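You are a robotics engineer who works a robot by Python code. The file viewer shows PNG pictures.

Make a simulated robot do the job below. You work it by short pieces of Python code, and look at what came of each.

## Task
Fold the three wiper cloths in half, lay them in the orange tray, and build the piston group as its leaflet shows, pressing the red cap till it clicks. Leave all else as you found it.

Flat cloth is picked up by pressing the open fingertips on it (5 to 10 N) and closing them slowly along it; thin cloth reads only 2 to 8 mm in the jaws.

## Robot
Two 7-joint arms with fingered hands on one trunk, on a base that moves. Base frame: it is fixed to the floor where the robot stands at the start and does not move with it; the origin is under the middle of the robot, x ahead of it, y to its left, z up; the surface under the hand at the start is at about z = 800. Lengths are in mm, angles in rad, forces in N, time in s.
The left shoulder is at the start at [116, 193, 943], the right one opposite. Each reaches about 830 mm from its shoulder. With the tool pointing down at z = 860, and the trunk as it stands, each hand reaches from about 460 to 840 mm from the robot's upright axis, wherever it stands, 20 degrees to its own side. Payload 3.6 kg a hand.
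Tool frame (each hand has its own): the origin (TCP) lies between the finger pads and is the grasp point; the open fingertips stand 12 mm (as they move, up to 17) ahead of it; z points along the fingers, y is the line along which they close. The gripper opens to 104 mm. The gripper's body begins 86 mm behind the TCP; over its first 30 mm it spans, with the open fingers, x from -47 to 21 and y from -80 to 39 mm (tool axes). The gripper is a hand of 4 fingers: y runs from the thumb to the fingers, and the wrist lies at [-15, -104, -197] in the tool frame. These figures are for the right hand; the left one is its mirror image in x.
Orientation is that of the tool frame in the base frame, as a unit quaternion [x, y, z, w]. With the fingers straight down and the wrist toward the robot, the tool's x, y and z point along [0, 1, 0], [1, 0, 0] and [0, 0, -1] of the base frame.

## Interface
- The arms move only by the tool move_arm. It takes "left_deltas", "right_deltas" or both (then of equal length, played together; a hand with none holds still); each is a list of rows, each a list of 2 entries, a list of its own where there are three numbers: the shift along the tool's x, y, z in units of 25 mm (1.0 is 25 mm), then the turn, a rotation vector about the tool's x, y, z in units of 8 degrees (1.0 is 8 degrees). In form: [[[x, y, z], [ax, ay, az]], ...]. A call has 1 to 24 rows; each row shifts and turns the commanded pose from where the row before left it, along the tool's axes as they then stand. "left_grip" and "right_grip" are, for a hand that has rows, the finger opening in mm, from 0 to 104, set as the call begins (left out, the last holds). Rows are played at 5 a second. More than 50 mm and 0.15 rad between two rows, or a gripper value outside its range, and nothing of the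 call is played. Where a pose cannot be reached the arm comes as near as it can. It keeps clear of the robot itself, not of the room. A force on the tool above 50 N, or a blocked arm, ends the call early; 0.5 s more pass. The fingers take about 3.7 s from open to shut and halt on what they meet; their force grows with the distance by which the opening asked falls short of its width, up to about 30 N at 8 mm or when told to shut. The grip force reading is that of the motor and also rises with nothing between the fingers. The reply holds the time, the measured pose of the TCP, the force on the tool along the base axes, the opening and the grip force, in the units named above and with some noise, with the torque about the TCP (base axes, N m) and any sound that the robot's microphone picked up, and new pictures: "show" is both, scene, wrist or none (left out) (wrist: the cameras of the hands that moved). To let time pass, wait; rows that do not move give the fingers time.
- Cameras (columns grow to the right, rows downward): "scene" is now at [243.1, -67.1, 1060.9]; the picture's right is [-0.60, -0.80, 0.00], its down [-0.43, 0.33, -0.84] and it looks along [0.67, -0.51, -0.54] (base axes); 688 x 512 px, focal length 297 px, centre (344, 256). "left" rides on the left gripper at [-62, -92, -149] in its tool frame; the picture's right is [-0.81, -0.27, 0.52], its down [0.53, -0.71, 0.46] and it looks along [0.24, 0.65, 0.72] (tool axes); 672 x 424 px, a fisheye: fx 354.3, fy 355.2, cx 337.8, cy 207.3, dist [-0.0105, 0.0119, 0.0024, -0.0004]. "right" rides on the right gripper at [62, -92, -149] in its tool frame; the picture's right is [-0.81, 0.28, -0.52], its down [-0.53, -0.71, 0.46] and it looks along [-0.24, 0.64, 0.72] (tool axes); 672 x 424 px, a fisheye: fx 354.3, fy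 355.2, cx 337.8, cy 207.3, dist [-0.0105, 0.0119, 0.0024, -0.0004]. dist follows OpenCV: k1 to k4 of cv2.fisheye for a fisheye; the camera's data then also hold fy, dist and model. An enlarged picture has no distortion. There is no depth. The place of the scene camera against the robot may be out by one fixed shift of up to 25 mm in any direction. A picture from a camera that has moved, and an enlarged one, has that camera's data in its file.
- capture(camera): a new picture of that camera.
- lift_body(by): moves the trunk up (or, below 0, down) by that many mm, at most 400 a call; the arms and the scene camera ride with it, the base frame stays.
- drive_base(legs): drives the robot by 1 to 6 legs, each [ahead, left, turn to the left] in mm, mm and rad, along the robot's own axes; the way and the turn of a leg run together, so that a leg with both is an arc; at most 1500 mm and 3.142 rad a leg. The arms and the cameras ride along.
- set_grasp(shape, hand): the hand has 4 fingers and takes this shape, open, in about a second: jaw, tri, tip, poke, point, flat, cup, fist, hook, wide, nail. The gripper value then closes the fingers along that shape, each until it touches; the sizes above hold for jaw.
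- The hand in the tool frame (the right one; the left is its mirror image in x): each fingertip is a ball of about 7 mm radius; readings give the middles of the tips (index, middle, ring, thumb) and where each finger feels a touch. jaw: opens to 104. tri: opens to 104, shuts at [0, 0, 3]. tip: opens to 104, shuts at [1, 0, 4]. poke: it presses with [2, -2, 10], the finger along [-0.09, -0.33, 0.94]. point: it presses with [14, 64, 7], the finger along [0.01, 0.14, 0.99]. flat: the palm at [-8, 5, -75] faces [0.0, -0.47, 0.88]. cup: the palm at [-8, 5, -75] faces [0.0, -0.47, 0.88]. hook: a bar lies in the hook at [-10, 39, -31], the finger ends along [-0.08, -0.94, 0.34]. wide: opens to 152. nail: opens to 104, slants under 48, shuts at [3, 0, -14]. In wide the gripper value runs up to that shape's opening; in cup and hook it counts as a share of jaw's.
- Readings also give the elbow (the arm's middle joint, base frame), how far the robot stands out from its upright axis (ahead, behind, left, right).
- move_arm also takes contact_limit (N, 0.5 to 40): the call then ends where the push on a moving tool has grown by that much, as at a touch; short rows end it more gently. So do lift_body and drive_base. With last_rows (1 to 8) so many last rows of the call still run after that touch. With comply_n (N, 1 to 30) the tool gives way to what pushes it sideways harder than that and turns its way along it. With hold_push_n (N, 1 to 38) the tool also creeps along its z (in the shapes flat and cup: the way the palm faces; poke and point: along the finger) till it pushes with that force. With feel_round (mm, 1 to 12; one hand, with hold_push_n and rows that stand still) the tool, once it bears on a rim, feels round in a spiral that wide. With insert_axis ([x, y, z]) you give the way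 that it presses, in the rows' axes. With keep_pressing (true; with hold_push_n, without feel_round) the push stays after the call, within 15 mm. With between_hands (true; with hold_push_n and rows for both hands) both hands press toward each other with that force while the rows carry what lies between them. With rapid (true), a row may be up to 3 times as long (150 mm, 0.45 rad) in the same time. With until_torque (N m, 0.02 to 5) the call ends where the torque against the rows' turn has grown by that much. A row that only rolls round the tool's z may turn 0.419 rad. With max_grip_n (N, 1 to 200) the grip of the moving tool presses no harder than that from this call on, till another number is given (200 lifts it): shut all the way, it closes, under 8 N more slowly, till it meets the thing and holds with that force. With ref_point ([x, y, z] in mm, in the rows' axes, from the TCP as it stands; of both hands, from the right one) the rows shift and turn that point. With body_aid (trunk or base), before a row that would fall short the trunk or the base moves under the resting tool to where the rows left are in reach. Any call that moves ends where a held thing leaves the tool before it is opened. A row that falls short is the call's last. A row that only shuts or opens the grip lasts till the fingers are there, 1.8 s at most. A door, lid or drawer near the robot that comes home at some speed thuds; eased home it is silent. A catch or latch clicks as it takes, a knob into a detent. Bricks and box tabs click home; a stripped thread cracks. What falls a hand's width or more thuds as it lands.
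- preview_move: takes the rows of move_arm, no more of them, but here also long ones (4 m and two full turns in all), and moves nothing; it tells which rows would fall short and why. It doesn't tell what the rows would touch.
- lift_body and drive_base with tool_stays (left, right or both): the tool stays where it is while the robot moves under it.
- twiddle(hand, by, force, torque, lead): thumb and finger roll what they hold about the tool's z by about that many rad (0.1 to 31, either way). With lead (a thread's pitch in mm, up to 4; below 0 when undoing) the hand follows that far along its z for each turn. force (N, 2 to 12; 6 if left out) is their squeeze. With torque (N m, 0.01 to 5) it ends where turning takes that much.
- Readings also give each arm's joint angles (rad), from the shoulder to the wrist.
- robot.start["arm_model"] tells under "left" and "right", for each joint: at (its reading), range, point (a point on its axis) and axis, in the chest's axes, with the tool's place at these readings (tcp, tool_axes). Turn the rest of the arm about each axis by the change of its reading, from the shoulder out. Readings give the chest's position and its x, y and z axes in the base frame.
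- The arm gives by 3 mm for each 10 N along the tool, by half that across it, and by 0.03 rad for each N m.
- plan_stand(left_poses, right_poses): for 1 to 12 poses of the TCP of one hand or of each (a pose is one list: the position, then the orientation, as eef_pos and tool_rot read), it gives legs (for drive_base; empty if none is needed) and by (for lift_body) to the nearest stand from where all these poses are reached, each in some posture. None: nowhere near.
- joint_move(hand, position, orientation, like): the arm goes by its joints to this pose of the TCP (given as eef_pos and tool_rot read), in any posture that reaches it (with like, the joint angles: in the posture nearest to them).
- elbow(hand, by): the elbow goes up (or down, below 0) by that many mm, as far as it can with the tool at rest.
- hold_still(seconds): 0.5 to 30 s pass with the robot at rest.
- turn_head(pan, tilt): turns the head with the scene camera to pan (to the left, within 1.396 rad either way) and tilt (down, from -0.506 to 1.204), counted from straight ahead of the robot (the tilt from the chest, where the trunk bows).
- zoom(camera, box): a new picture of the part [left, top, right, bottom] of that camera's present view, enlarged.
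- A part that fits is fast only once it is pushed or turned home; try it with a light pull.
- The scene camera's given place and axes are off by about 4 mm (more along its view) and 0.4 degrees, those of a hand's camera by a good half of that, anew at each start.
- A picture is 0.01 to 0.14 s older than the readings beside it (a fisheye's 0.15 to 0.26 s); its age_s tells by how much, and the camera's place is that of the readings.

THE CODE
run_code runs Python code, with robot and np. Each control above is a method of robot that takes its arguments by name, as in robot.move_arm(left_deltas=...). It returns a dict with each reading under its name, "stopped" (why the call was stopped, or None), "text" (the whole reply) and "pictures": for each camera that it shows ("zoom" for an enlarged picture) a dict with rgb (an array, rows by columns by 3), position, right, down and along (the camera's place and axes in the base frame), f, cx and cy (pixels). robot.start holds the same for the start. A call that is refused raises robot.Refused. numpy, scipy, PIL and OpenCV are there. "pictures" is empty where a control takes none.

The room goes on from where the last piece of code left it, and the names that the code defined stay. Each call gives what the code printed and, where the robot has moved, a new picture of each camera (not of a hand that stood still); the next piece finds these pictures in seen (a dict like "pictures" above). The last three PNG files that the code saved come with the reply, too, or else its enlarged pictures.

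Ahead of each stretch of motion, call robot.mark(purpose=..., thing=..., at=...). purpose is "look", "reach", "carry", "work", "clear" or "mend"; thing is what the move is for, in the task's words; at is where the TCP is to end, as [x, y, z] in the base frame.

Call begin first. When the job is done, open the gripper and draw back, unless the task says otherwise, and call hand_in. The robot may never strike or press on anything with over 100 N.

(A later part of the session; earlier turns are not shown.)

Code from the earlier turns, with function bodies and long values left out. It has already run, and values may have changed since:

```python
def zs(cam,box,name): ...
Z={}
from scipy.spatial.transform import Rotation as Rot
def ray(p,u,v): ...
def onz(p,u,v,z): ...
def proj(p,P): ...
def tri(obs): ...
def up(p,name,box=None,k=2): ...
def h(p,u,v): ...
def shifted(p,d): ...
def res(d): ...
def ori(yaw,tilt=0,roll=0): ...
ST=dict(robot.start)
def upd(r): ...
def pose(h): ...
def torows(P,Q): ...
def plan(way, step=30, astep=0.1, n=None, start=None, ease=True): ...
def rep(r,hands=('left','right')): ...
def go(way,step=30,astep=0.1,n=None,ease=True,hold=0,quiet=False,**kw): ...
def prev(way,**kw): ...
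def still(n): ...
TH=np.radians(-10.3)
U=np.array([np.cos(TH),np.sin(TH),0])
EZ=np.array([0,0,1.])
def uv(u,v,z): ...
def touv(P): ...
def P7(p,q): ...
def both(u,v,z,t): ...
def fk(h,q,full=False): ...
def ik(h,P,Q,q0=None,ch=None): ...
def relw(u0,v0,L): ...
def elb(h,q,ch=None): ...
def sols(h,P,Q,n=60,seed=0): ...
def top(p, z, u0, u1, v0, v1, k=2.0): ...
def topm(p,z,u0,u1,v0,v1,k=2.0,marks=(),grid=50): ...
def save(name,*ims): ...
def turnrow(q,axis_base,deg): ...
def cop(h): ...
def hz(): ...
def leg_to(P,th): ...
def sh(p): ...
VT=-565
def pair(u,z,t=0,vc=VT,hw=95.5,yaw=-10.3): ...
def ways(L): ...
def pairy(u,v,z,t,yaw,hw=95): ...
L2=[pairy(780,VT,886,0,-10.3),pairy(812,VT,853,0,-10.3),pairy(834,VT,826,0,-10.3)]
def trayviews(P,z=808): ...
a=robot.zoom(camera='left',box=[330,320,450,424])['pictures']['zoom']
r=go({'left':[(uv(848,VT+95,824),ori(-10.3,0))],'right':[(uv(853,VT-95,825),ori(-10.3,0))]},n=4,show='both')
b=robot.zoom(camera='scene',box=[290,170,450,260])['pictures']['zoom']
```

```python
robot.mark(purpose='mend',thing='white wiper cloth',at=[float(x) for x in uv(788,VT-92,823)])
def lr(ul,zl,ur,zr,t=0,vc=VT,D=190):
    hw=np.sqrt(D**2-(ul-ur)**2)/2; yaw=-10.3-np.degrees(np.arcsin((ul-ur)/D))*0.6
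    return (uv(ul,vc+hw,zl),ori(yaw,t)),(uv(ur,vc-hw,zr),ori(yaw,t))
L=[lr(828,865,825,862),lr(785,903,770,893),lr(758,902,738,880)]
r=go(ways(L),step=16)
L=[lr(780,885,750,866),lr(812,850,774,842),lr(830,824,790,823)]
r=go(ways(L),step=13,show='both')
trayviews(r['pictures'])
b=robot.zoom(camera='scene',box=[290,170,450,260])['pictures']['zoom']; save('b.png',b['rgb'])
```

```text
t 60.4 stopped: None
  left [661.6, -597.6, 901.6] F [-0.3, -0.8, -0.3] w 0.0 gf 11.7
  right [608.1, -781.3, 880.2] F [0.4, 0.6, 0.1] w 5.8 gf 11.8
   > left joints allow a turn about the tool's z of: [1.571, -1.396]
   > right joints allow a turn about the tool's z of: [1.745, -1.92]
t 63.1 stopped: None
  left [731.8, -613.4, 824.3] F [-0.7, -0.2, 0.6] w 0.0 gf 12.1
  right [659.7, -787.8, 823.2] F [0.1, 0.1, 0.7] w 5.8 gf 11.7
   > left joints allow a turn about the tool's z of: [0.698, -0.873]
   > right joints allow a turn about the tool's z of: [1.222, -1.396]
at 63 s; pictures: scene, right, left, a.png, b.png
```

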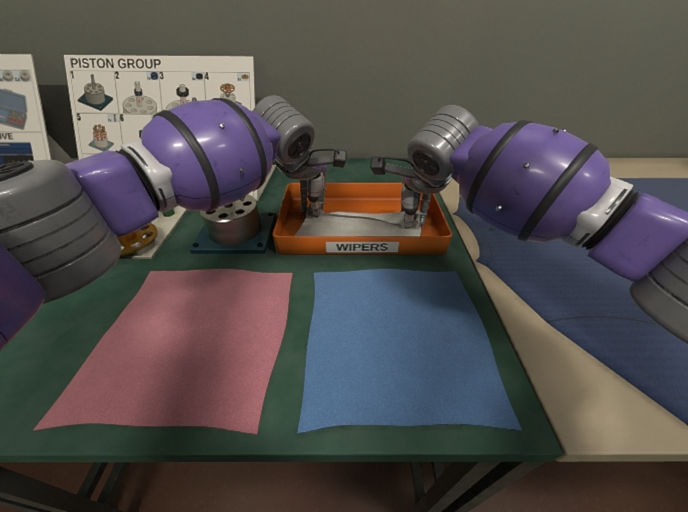

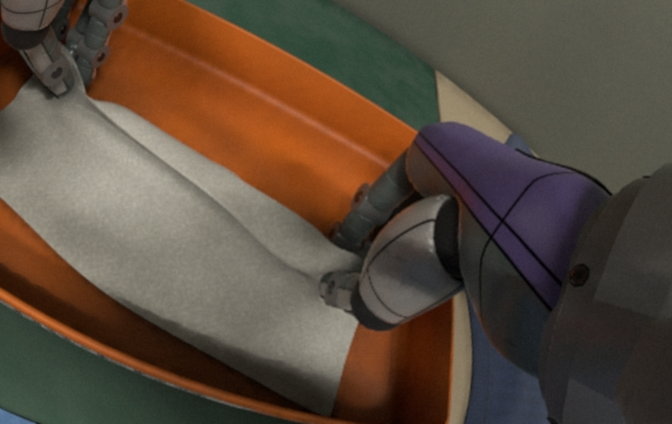

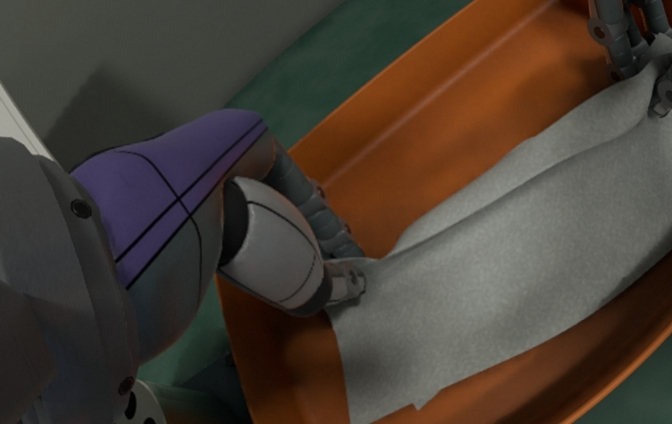

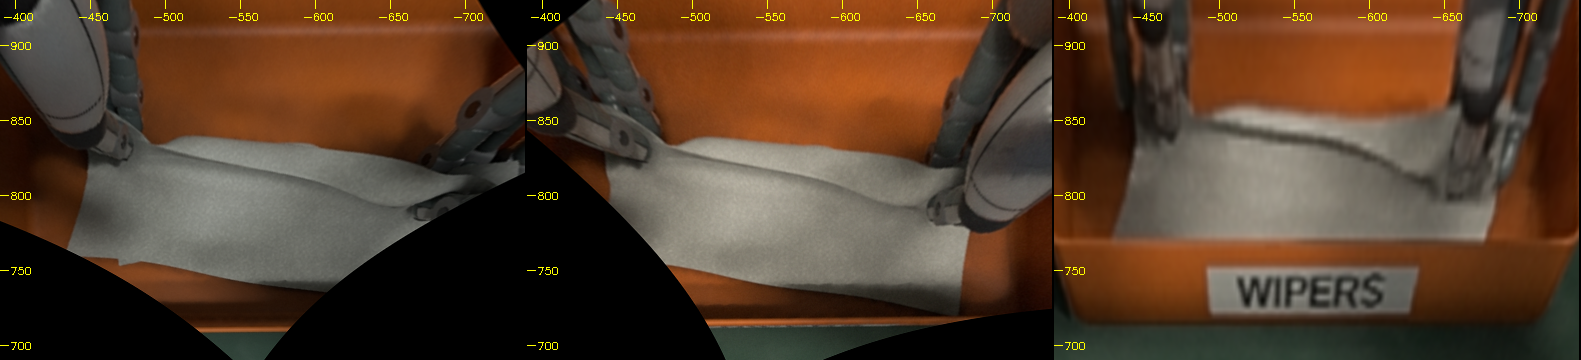

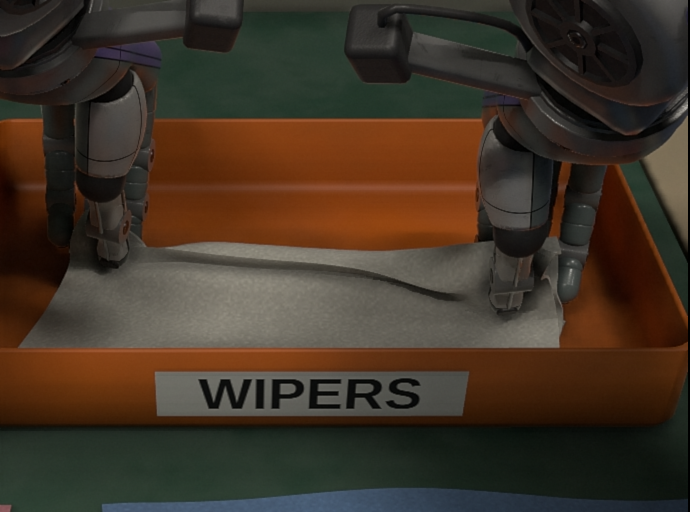

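```python
robot.mark(purpose='clear',thing='white wiper cloth',at=[float(x) for x in uv(815,VT-92,880)])
L=[lr(836,825,798,824),lr(848,828,812,827)]
r=go(ways(L),n=7,left_grip=36,right_grip=44,ease=False)
L=[lr(850,850,822,850),lr(835,885,815,885)]
r=go(ways(L),step=15,show='both')
trayviews(r['pictures'])
b=robot.zoom(camera='scene',box=[290,170,450,260])['pictures']['zoom']; save('b.png',b['rgb'])
```

```text
t 65.0 stopped: None
  left [750.3, -615.7, 828.4] F [-0.5, 0.1, -0.4] w 36.8 gf 0.0
  right [681.4, -793.6, 826.5] F [0.2, 0.1, -0.1] w 43.8 gf 0.2
   > left joints allow a turn about the tool's z of: [0.524, -0.698]
   > right joints allow a turn about the tool's z of: [1.047, -1.222]
t 66.8 stopped: None
  left [737.4, -612.4, 884.0] F [-0.2, -0.1, -0.1] w 36.8 gf 0.1
  right [683.7, -794.2, 885.2] F [-0.1, 0.1, -0.2] w 43.8 gf 0.1
   > left joints allow a turn about the tool's z of: [0.698, -0.698]
   > right joints allow a turn about the tool's z of: [1.047, -1.047]
at 67 s; pictures: scene, right, left, a.png, b.png
```

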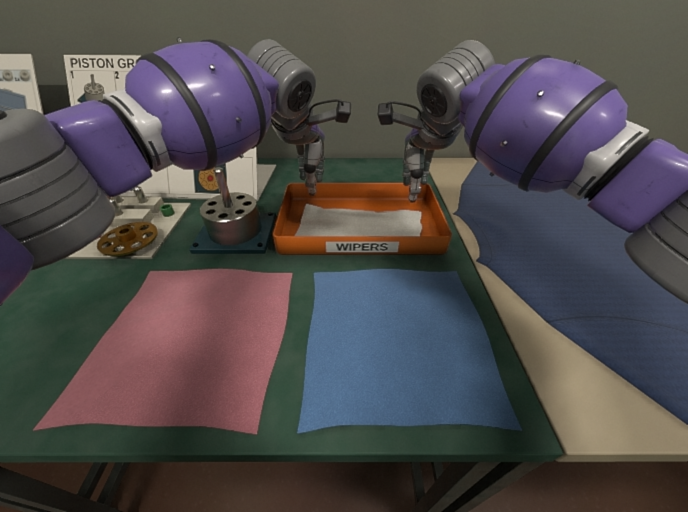

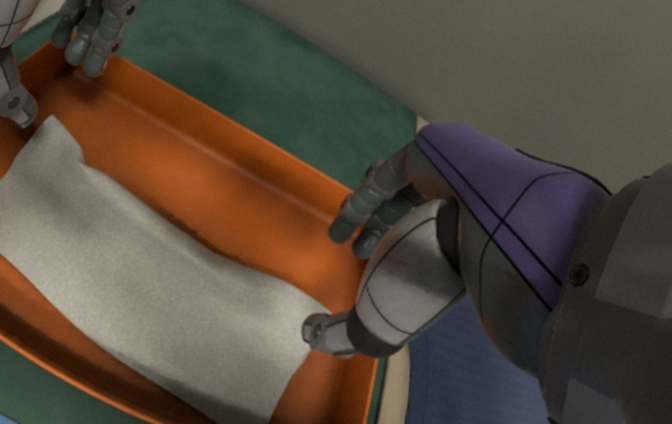

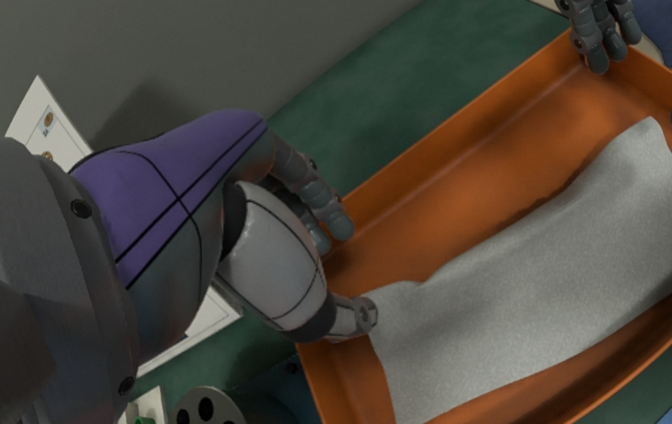

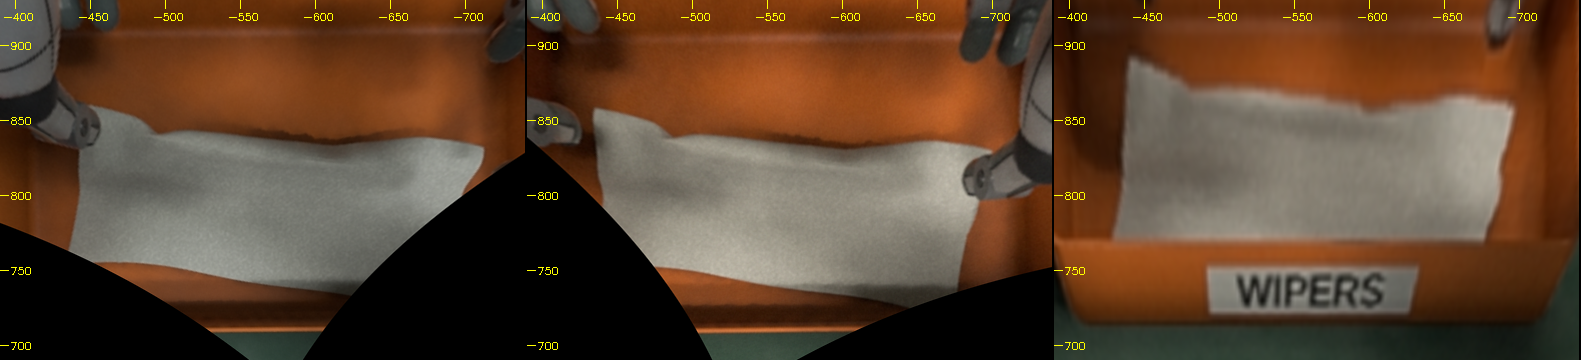

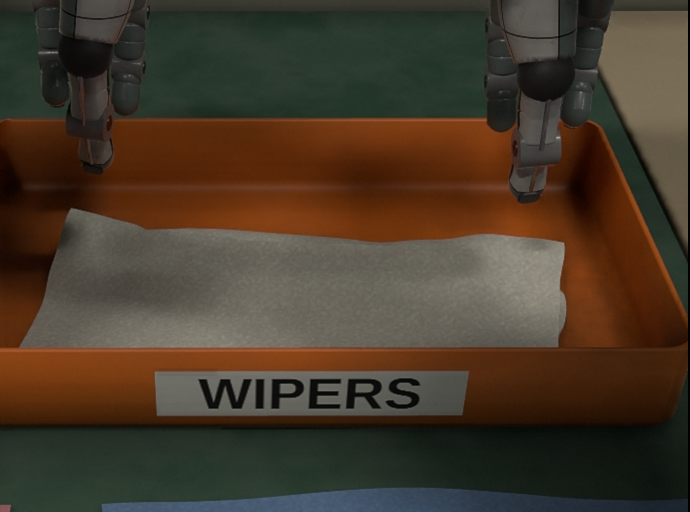

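```python
robot.mark(purpose='work',thing='white wiper cloth',at=[float(x) for x in uv(830,-660,818)])
qs=ori(-10.3,-6)
r=go({'left':[(uv(800,-474,860),qs),(uv(790,-474,826),qs)],'right':[(uv(792,-660,862),qs),(uv(784,-660,830),qs)]},step=12,left_grip=10,right_grip=10)
r=upd(robot.move_arm(left_deltas=still(5),right_deltas=still(5),hold_push_n=2.5)); rep(r)
```

```text
t 69.0 stopped: None
  left [693.2, -607.3, 826.3] F [-0.3, -0.1, 0.3] w 11.0 gf 0.0
  right [653.4, -789.4, 829.9] F [0.1, 0.0, 0.1] w 10.7 gf 0.1
   > left joints allow a turn about the tool's z of: [1.047, -0.873]
   > right joints allow a turn about the tool's z of: [1.222, -1.047]
t 70.3 stopped: None
  left [692.1, -607.5, 821.6] F [0.0, 0.0, 0.4] w 11.0 gf 0.0
  right [653.3, -789.4, 825.5] F [0.3, 0.4, 0.4] w 10.4 gf 0.0
   > left_mean force: [-0.31, -0.12, 0.18]
   > right_mean force: [0.34, 0.2, 0.34]
   > left joints allow a turn about the tool's z of: [1.047, -0.873]
   > right joints allow a turn about the tool's z of: [1.222, -1.047]
at 70 s; pictures: scene, right, left
```

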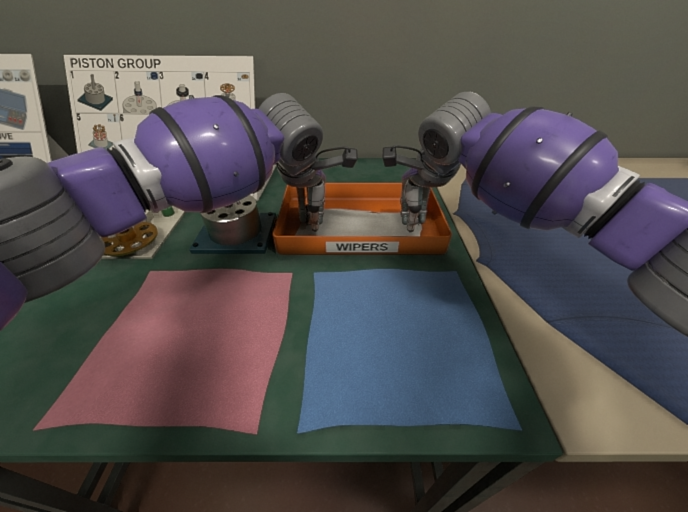

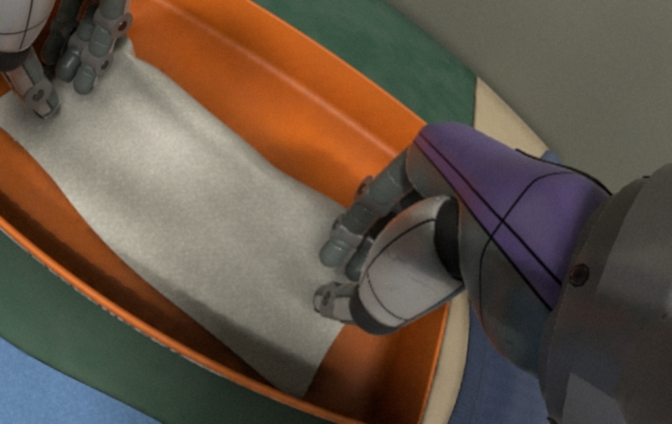

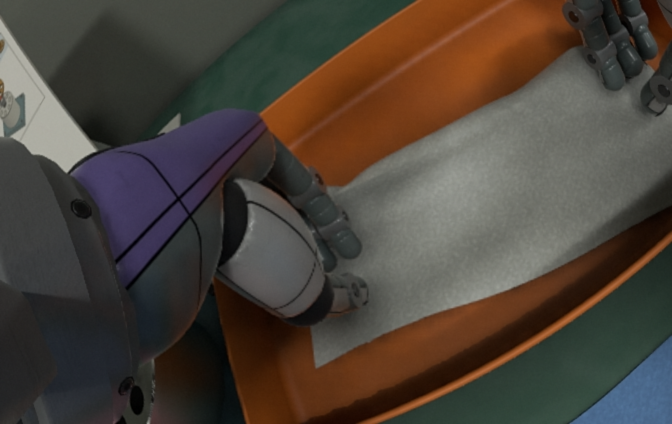

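```python
pl,ql=pose('left');pr,qr=pose('right')
r=go({'left':[(pl-EZ*3,ql)],'right':[(pr-EZ*5,qr)]},n=1,hold=3,hold_push_n=3)
pl,ql=pose('left');pr,qr=pose('right')
r=go({'left':[(pl+U*25,ql)],'right':[(pr+U*40,qr)]},n=7,hold_push_n=3,show='both')
trayviews(r['pictures'])
b=robot.zoom(camera='scene',box=[290,170,450,260])['pictures']['zoom']; save('b.png',b['rgb'])
```

```text
t 71.6 stopped: None
  left [692.4, -607.4, 817.9] F [0.4, 0.4, 3.4] w 11.0 gf 0.1
  right [653.1, -789.1, 819.9] F [0.1, 0.4, 3.1] w 9.3 gf 0.1
   > left_mean force: [0.1, -0.13, 2.65]
   > right_mean force: [0.34, 0.33, 2.67]
   > left joints allow a turn about the tool's z of: [1.047, -0.873]
   > right joints allow a turn about the tool's z of: [1.222, -1.047]
t 73.5 stopped: None
  left [715.7, -612.5, 818.0] F [-0.6, 0.3, 3.4] w 11.9 gf 0.0
  right [691.8, -796.7, 819.8] F [-0.6, 0.0, 3.7] w 9.9 gf 0.0
   > left joints allow a turn about the tool's z of: [0.698, -0.698]
   > right joints allow a turn about the tool's z of: [0.873, -0.698]
at 74 s; pictures: scene, right, left, a.png, b.png
```

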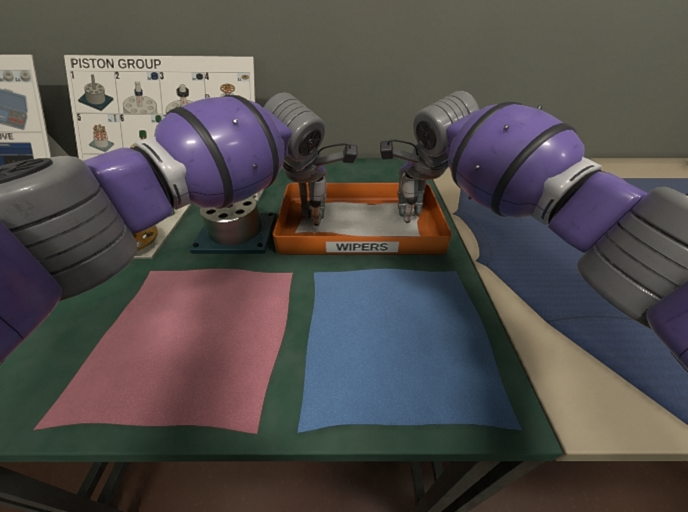

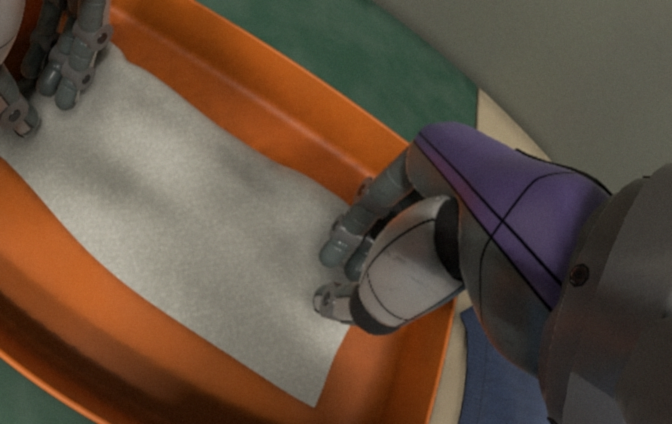

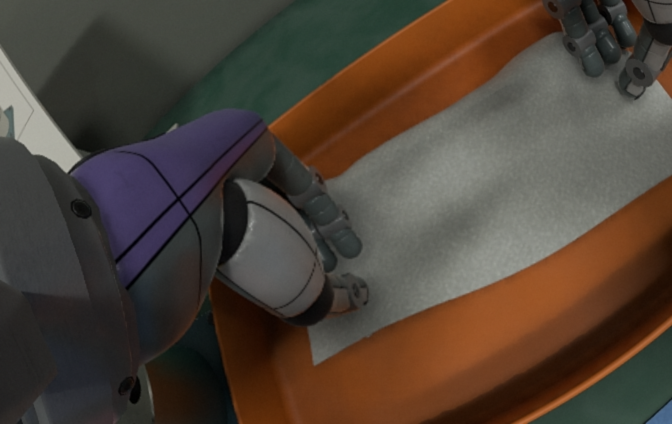

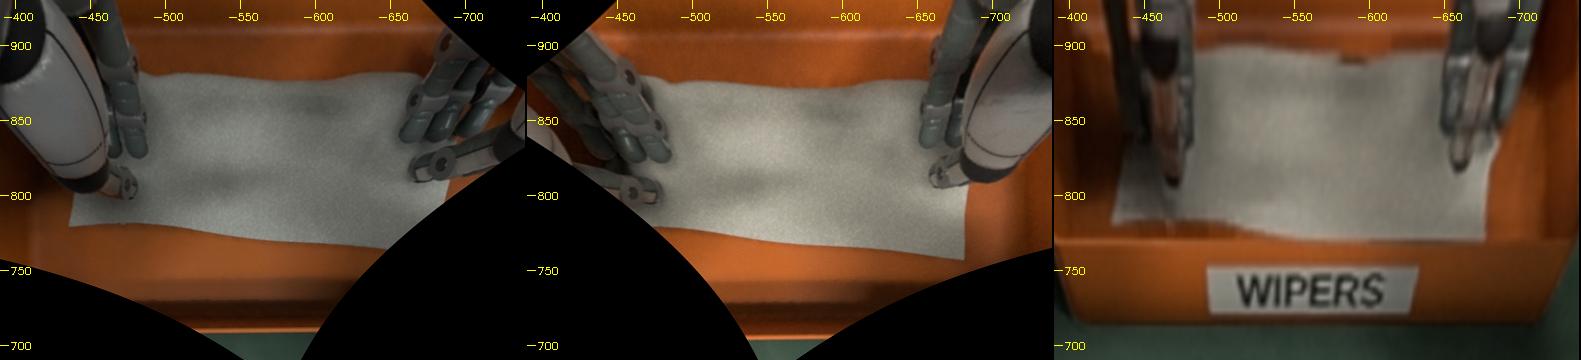

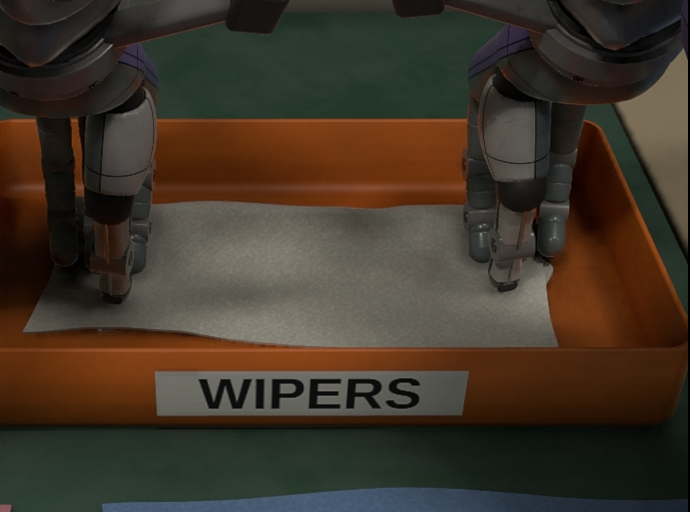

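```python
robot.mark(purpose='mend',thing='white wiper cloth',at=[float(x) for x in uv(840,-662,822)])
pl,ql=pose('left');pr,qr=pose('right')
r=go({'left':[(pl-U*24,ql)],'right':[(pr-U*22,qr)]},n=4,hold_push_n=3,quiet=True)
pl,ql=pose('left');pr,qr=pose('right')
q0=ori(-10.3,0.5)
r=go({'left':[(pl+EZ*22+U*3,ql),(uv(838,-467,850),q0)],'right':[(pr+EZ*22+U*3,qr),(uv(834,-660,850),q0)]},step=14,show='both')
trayviews(r['pictures'])
a=robot.zoom(camera='right',box=[0,40,200,210])['pictures']['zoom']
b=robot.zoom(camera='left',box=[472,20,672,190])['pictures']['zoom']
save('b.png',a['rgb'],b['rgb'])
b=robot.zoom(camera='scene',box=[290,170,450,260])['pictures']['zoom']; save('c.png',b['rgb'])
```

```text
t 76.7 stopped: None
  left [740.3, -609.5, 849.1] F [-0.5, -0.3, 0.1] w 10.4 gf 0.1
  right [702.7, -798.4, 848.8] F [0.3, 0.2, 0.2] w 10.7 gf 0.0
   > left joints allow a turn about the tool's z of: [0.698, -0.698]
   > right joints allow a turn about the tool's z of: [0.873, -0.873]
at 77 s; pictures: scene, right, left, a.png, b.png, c.png
```

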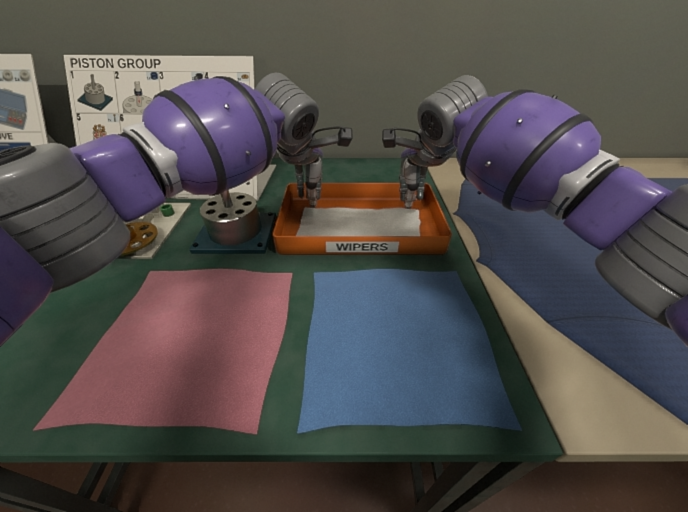

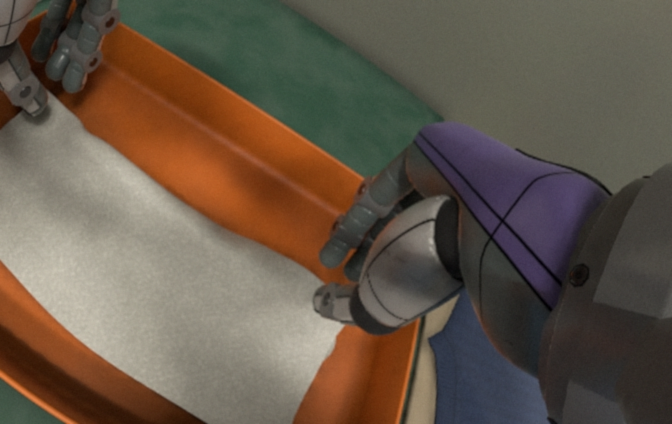

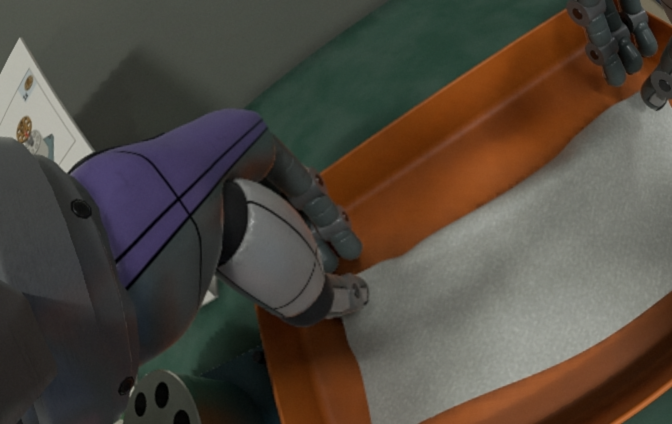

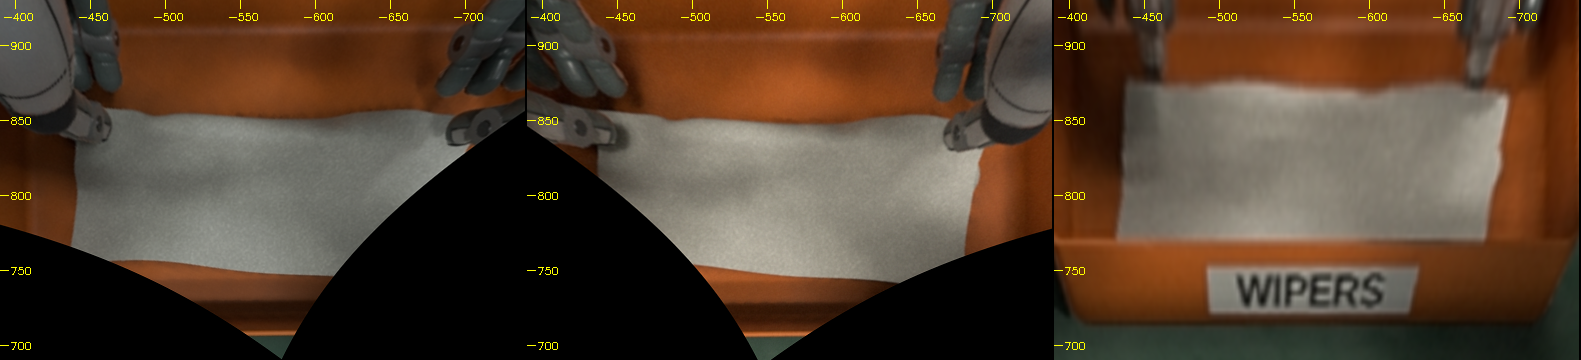

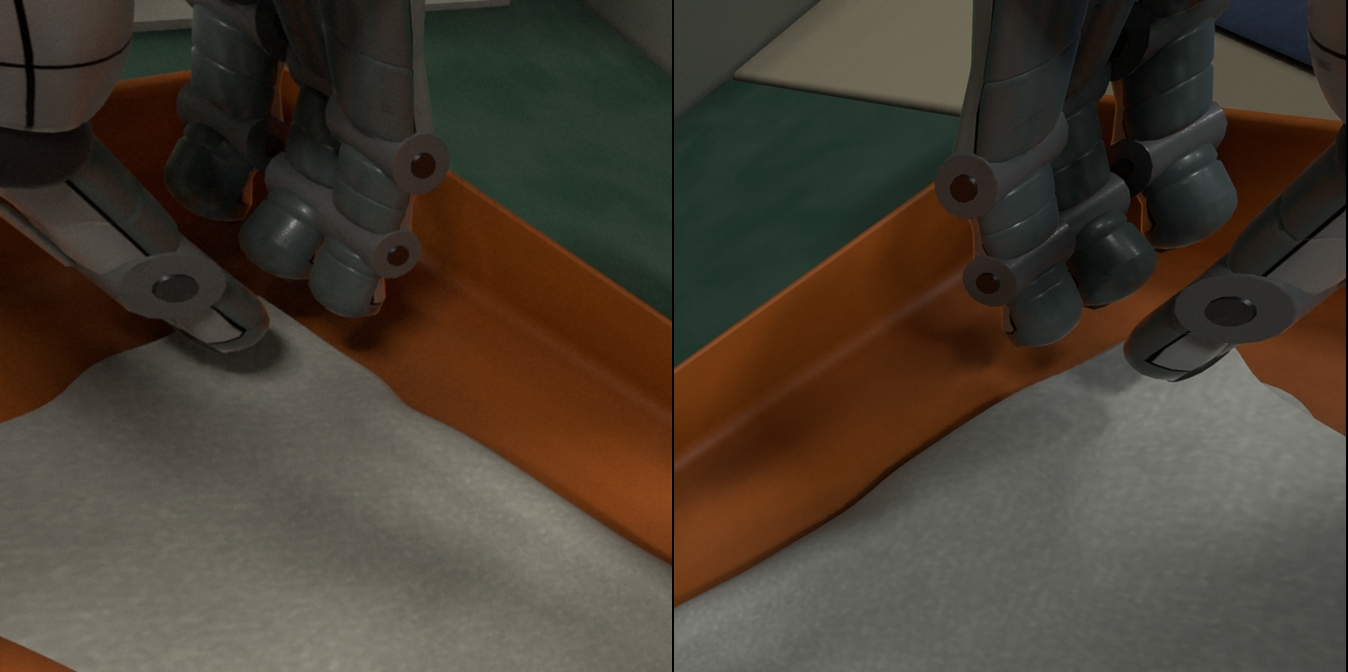

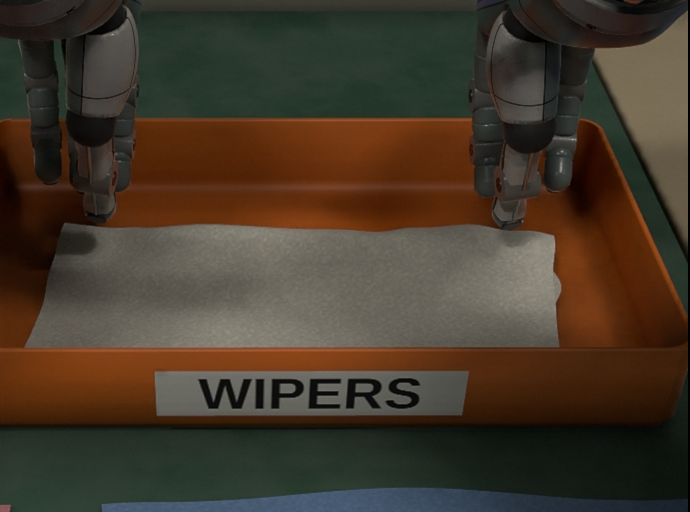

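```python
qs=ori(-10.3,-8)
w={'left':[(uv(838,-467,842),qs),(uv(836,-467,821),qs)],'right':[(uv(835,-660,842),qs),(uv(833,-660,821),qs)]}
d=plan(w,step=8); print(robot.preview_move(**d)['text'])
r=go({k:v[:1] for k,v in w.items()},n=2,hold=3,left_grip=38,right_grip=38,quiet=True)
r=go({k:v[1:] for k,v in w.items()},n=4,contact_limit=4)
r=upd(robot.move_arm(left_deltas=still(5),right_deltas=still(5),left_grip=0,right_grip=0,max_grip_n=12,show='both')); rep(r); print(ST['left_fingertips'],ST['right_fingertips'])
hz()
```

```text
every row is in reach
left fingertips at the last pose, as now bent (base frame): [[750.0, -617.0, 815.0], [753.0, -600.0, 815.0], [757.0, -584.0, 819.0], [727.0, -607.0, 819.0]]
right fingertips at the last pose, as now bent (base frame): [[714.0, -795.0, 816.0], [711.0, -811.0, 816.0], [709.0, -827.0, 819.0], [689.0, -796.0, 820.0]]
t 79.2 stopped: None
  left [739.2, -609.0, 820.9] F [-0.3, 0.0, 0.0] w 36.5 gf 0.1
  right [701.6, -798.9, 821.1] F [0.3, 0.3, -0.3] w 38.6 gf 0.1
   > left joints allow a turn about the tool's z of: [0.349, -0.349]
   > right joints allow a turn about the tool's z of: [0.698, -0.524]
t 82.5 stopped: None
  left [739.1, -609.2, 821.6] F [-0.2, -1.2, 1.2] w 0.0 gf 11.6
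  right [701.5, -798.2, 821.3] F [0.1, 1.5, 1.3] w 0.0 gf 11.8
   > left_mean force: [-0.13, -0.4, 0.6]
   > right_mean force: [0.17, 0.67, 0.44]
   > left joints allow a turn about the tool's z of: [0.349, -0.349]
   > right joints allow a turn about the tool's z of: [0.698, -0.524]
[[-4.8, 3.8, 3.7], [10.1, 3.2, 3.9], [28.1, 0.2, 0.6], [0.8, -8.7, 4.3]] [[5.1, 6.1, 4.9], [-11.4, 6.3, 5.1], [-26.7, -0.8, 1.2], [0.2, -7.4, 4.1]]
at 82 s; pictures: scene, right, left, b.png
```

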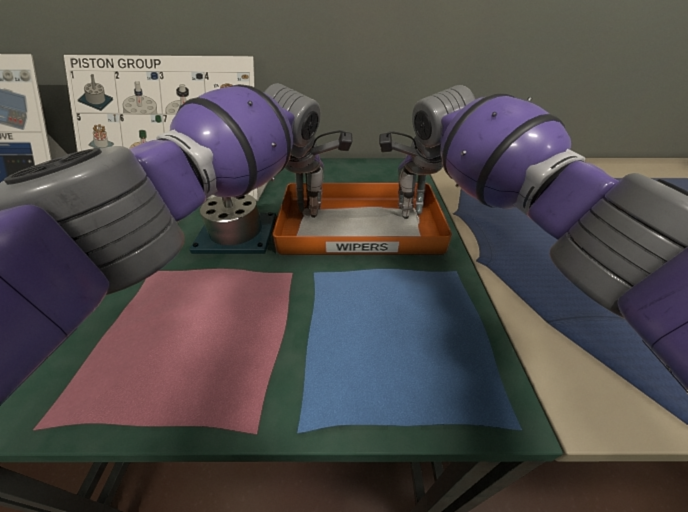

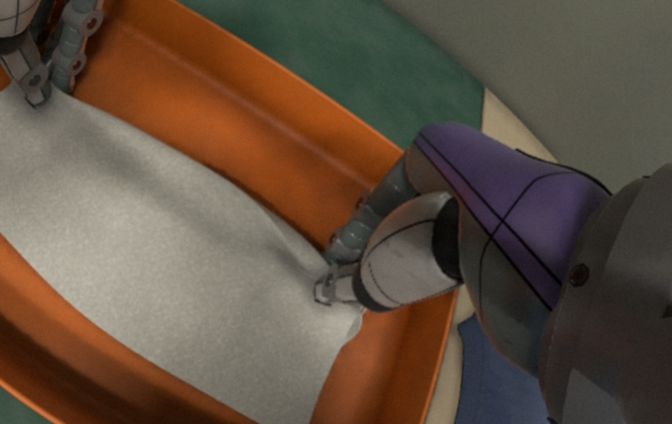

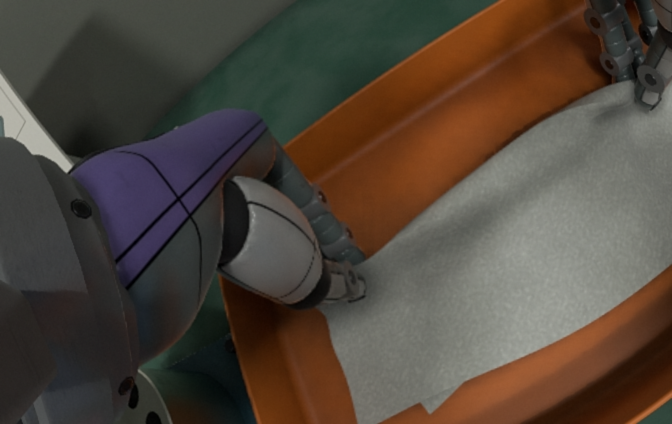

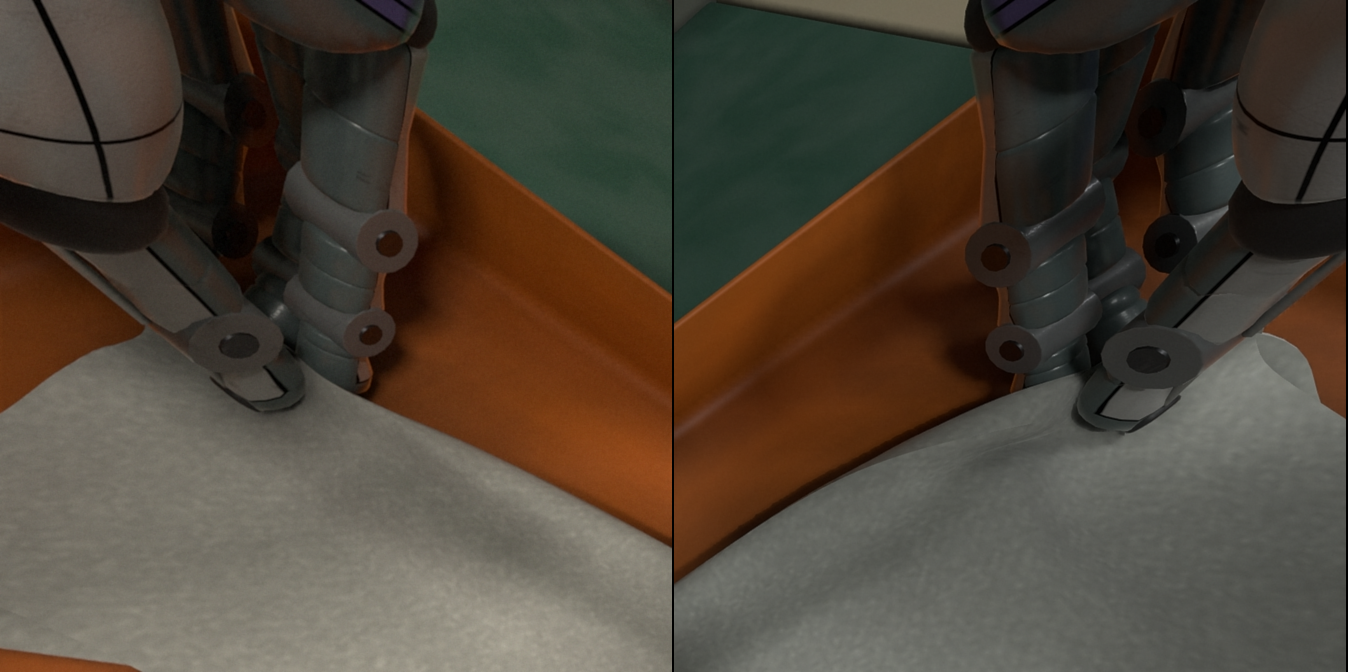

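```python
pl,ql=pose('left');pr,qr=pose('right')
r=go({'left':[(pl+EZ*28-U*8,ql)],'right':[(pr+EZ*28-U*8,qr)]},n=6,show='both'); print(ST['left_fingertips'],ST['right_fingertips'])
hz(); trayviews(r['pictures'])
```

```text
t 84.1 stopped: None
  left [731.4, -607.4, 848.7] F [-0.3, -0.9, -0.1] w 0.0 gf 11.9
  right [693.8, -797.1, 848.5] F [0.3, 1.0, 0.0] w 0.0 gf 12.1
   > left joints allow a turn about the tool's z of: [0.524, -0.524]
   > right joints allow a turn about the tool's z of: [0.698, -0.698]
[[-4.8, 3.8, 3.7], [10.1, 3.2, 3.9], [28.1, 0.2, 0.6], [0.8, -8.7, 4.3]] [[5.1, 6.1, 4.9], [-11.4, 6.3, 5.1], [-26.7, -0.8, 1.2], [0.2, -7.4, 4.1]]
at 84 s; pictures: scene, right, left, b.png, a.png
```

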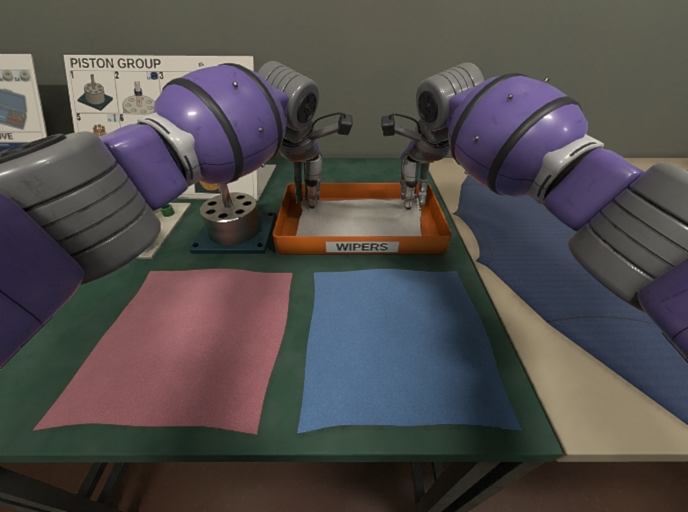

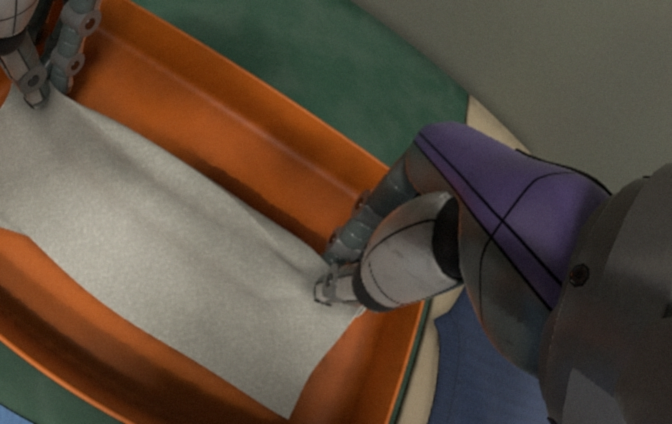

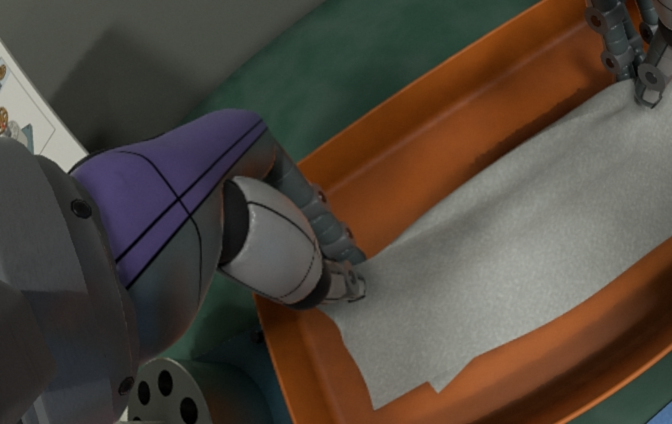

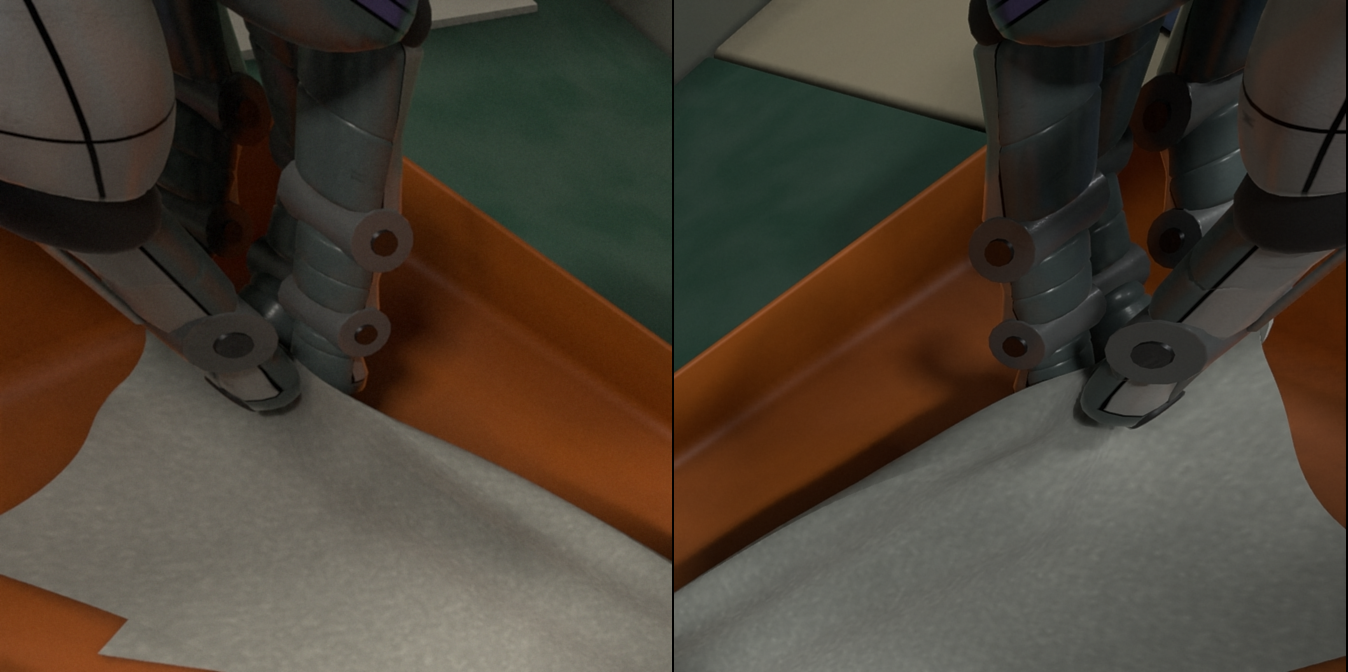

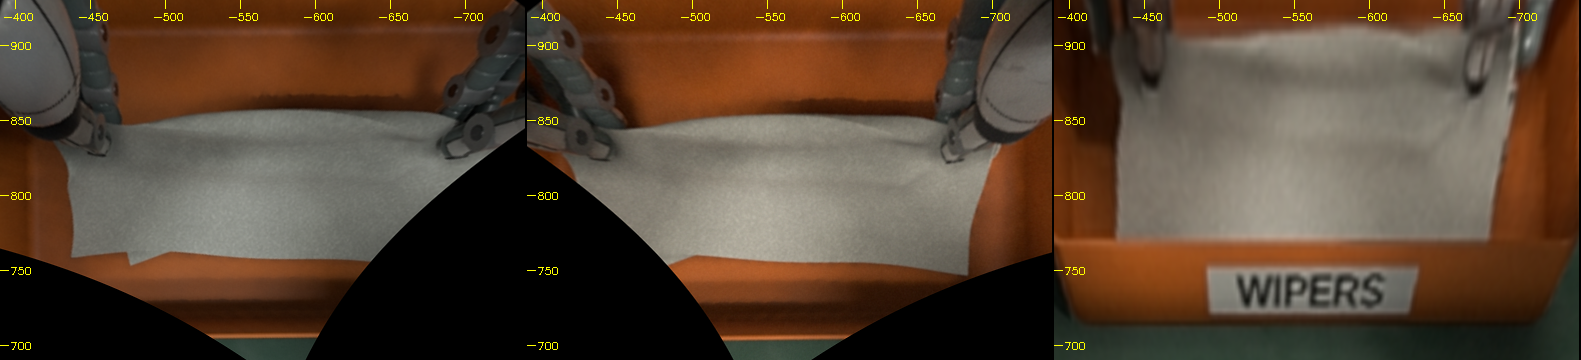

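```python
def two(u,z,t=0,vc=-563.5,hw=95,du=0): return (uv(u+du,vc+hw,z),ori(-10.3,t)),(uv(u-du,vc-hw,z),ori(-10.3,t))
r=go(ways([two(800,890,-5,du=1),two(780,940,0),two(775,1005,4)]),step=14,show='both',hold=2); print(ST['left_fingertips'],ST['right_fingertips'])
b=robot.zoom(camera='scene',box=[260,110,470,270])['pictures']['zoom']; save('c.png',b['rgb']); Z['hang']=b
```

```text
t 87.8 stopped: None
  left [678.7, -599.5, 1005.9] F [-0.5, -0.6, 0.2] w 0.0 gf 12.0
  right [644.6, -785.9, 1005.2] F [0.0, 0.2, -0.1] w 0.0 gf 11.8
   > left_mean force: [-0.49, -0.49, -0.05]
   > right_mean force: [0.16, 0.0, 0.01]
   > left joints allow a turn about the tool's z of: [1.396, -1.222]
   > right joints allow a turn about the tool's z of: [1.396, -1.396]
[[-4.8, 3.8, 3.7], [10.1, 3.2, 3.9], [28.1, 0.2, 0.6], [0.8, -8.7, 4.3]] [[5.1, 6.1, 4.9], [-11.5, 4.5, 5.4], [-26.7, -0.8, 1.2], [0.2, -7.4, 4.1]]
at 88 s; pictures: scene, right, left, c.png
```

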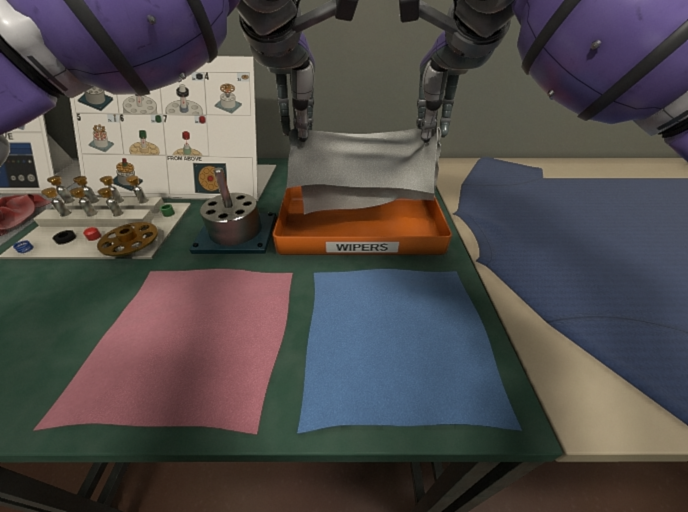

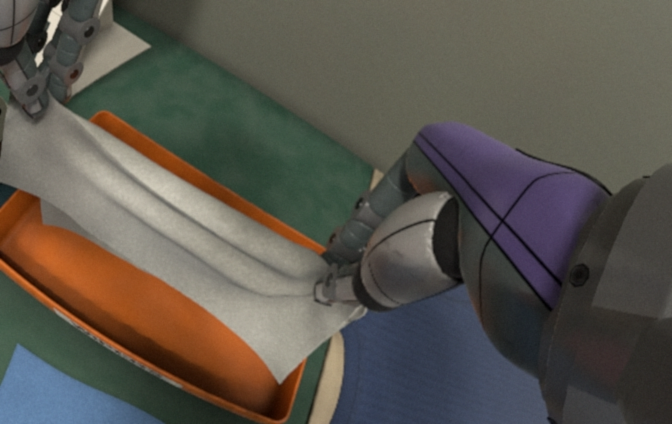

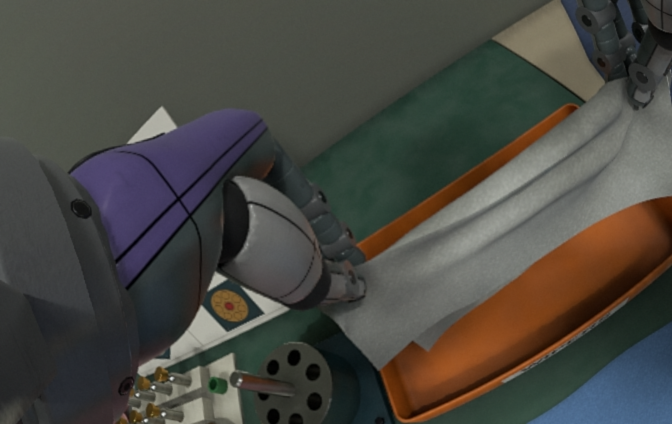

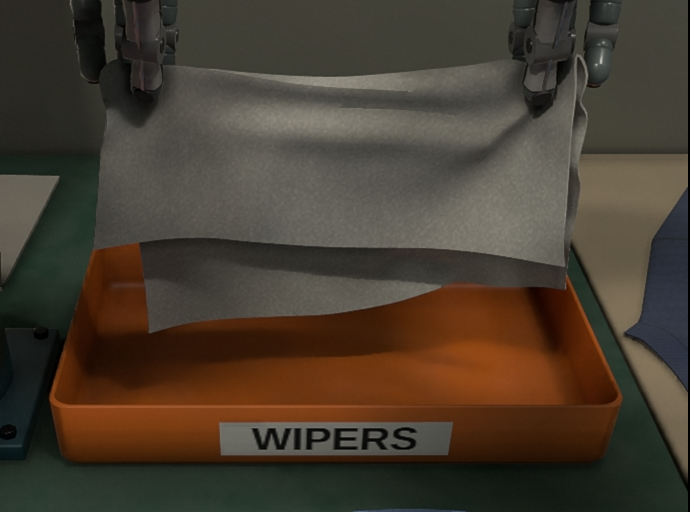

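```python
zl=robot.zoom(camera='left',box=[320,260,480,400])['pictures']['zoom']
zr=robot.zoom(camera='right',box=[230,260,390,400])['pictures']['zoom']
zr2=robot.zoom(camera='right',box=[0,140,130,260])['pictures']['zoom']
zs_=robot.zoom(camera='scene',box=[380,115,460,205])['pictures']['zoom']
save('a.png',zl['rgb'],zr['rgb']); save('b.png',zr2['rgb'],zs_['rgb'])
H=shifted(Z['hang'],Rot.from_euler('z',TH).apply([-13.7,-8,1.6]))
for nm,o in dict(nearR=[(seen['right'],280,383),(H,566,289)],nearR2=[(seen['right'],280,383),(H,565,265)],nearL=[(seen['left'],378,370),(H,94,248)],farL=[(seen['left'],428,351),(seen['right'],42,224),(H,149,332)]).items():
    X,e=tri(o); print(nm,touv(X),e)
```

```text
nearR [ 736.07 -684.41  908.26] [0.3, 0.3]
nearR2 [ 731.79 -679.03  924.55] [0.9, 0.9]
nearL [ 745.5  -439.1   927.11] [0.4, 0.4]
farL [ 759.05 -461.14  867.08] [1.7, 1.6, 0.2]
at 88 s; pictures: a.png, b.png
```

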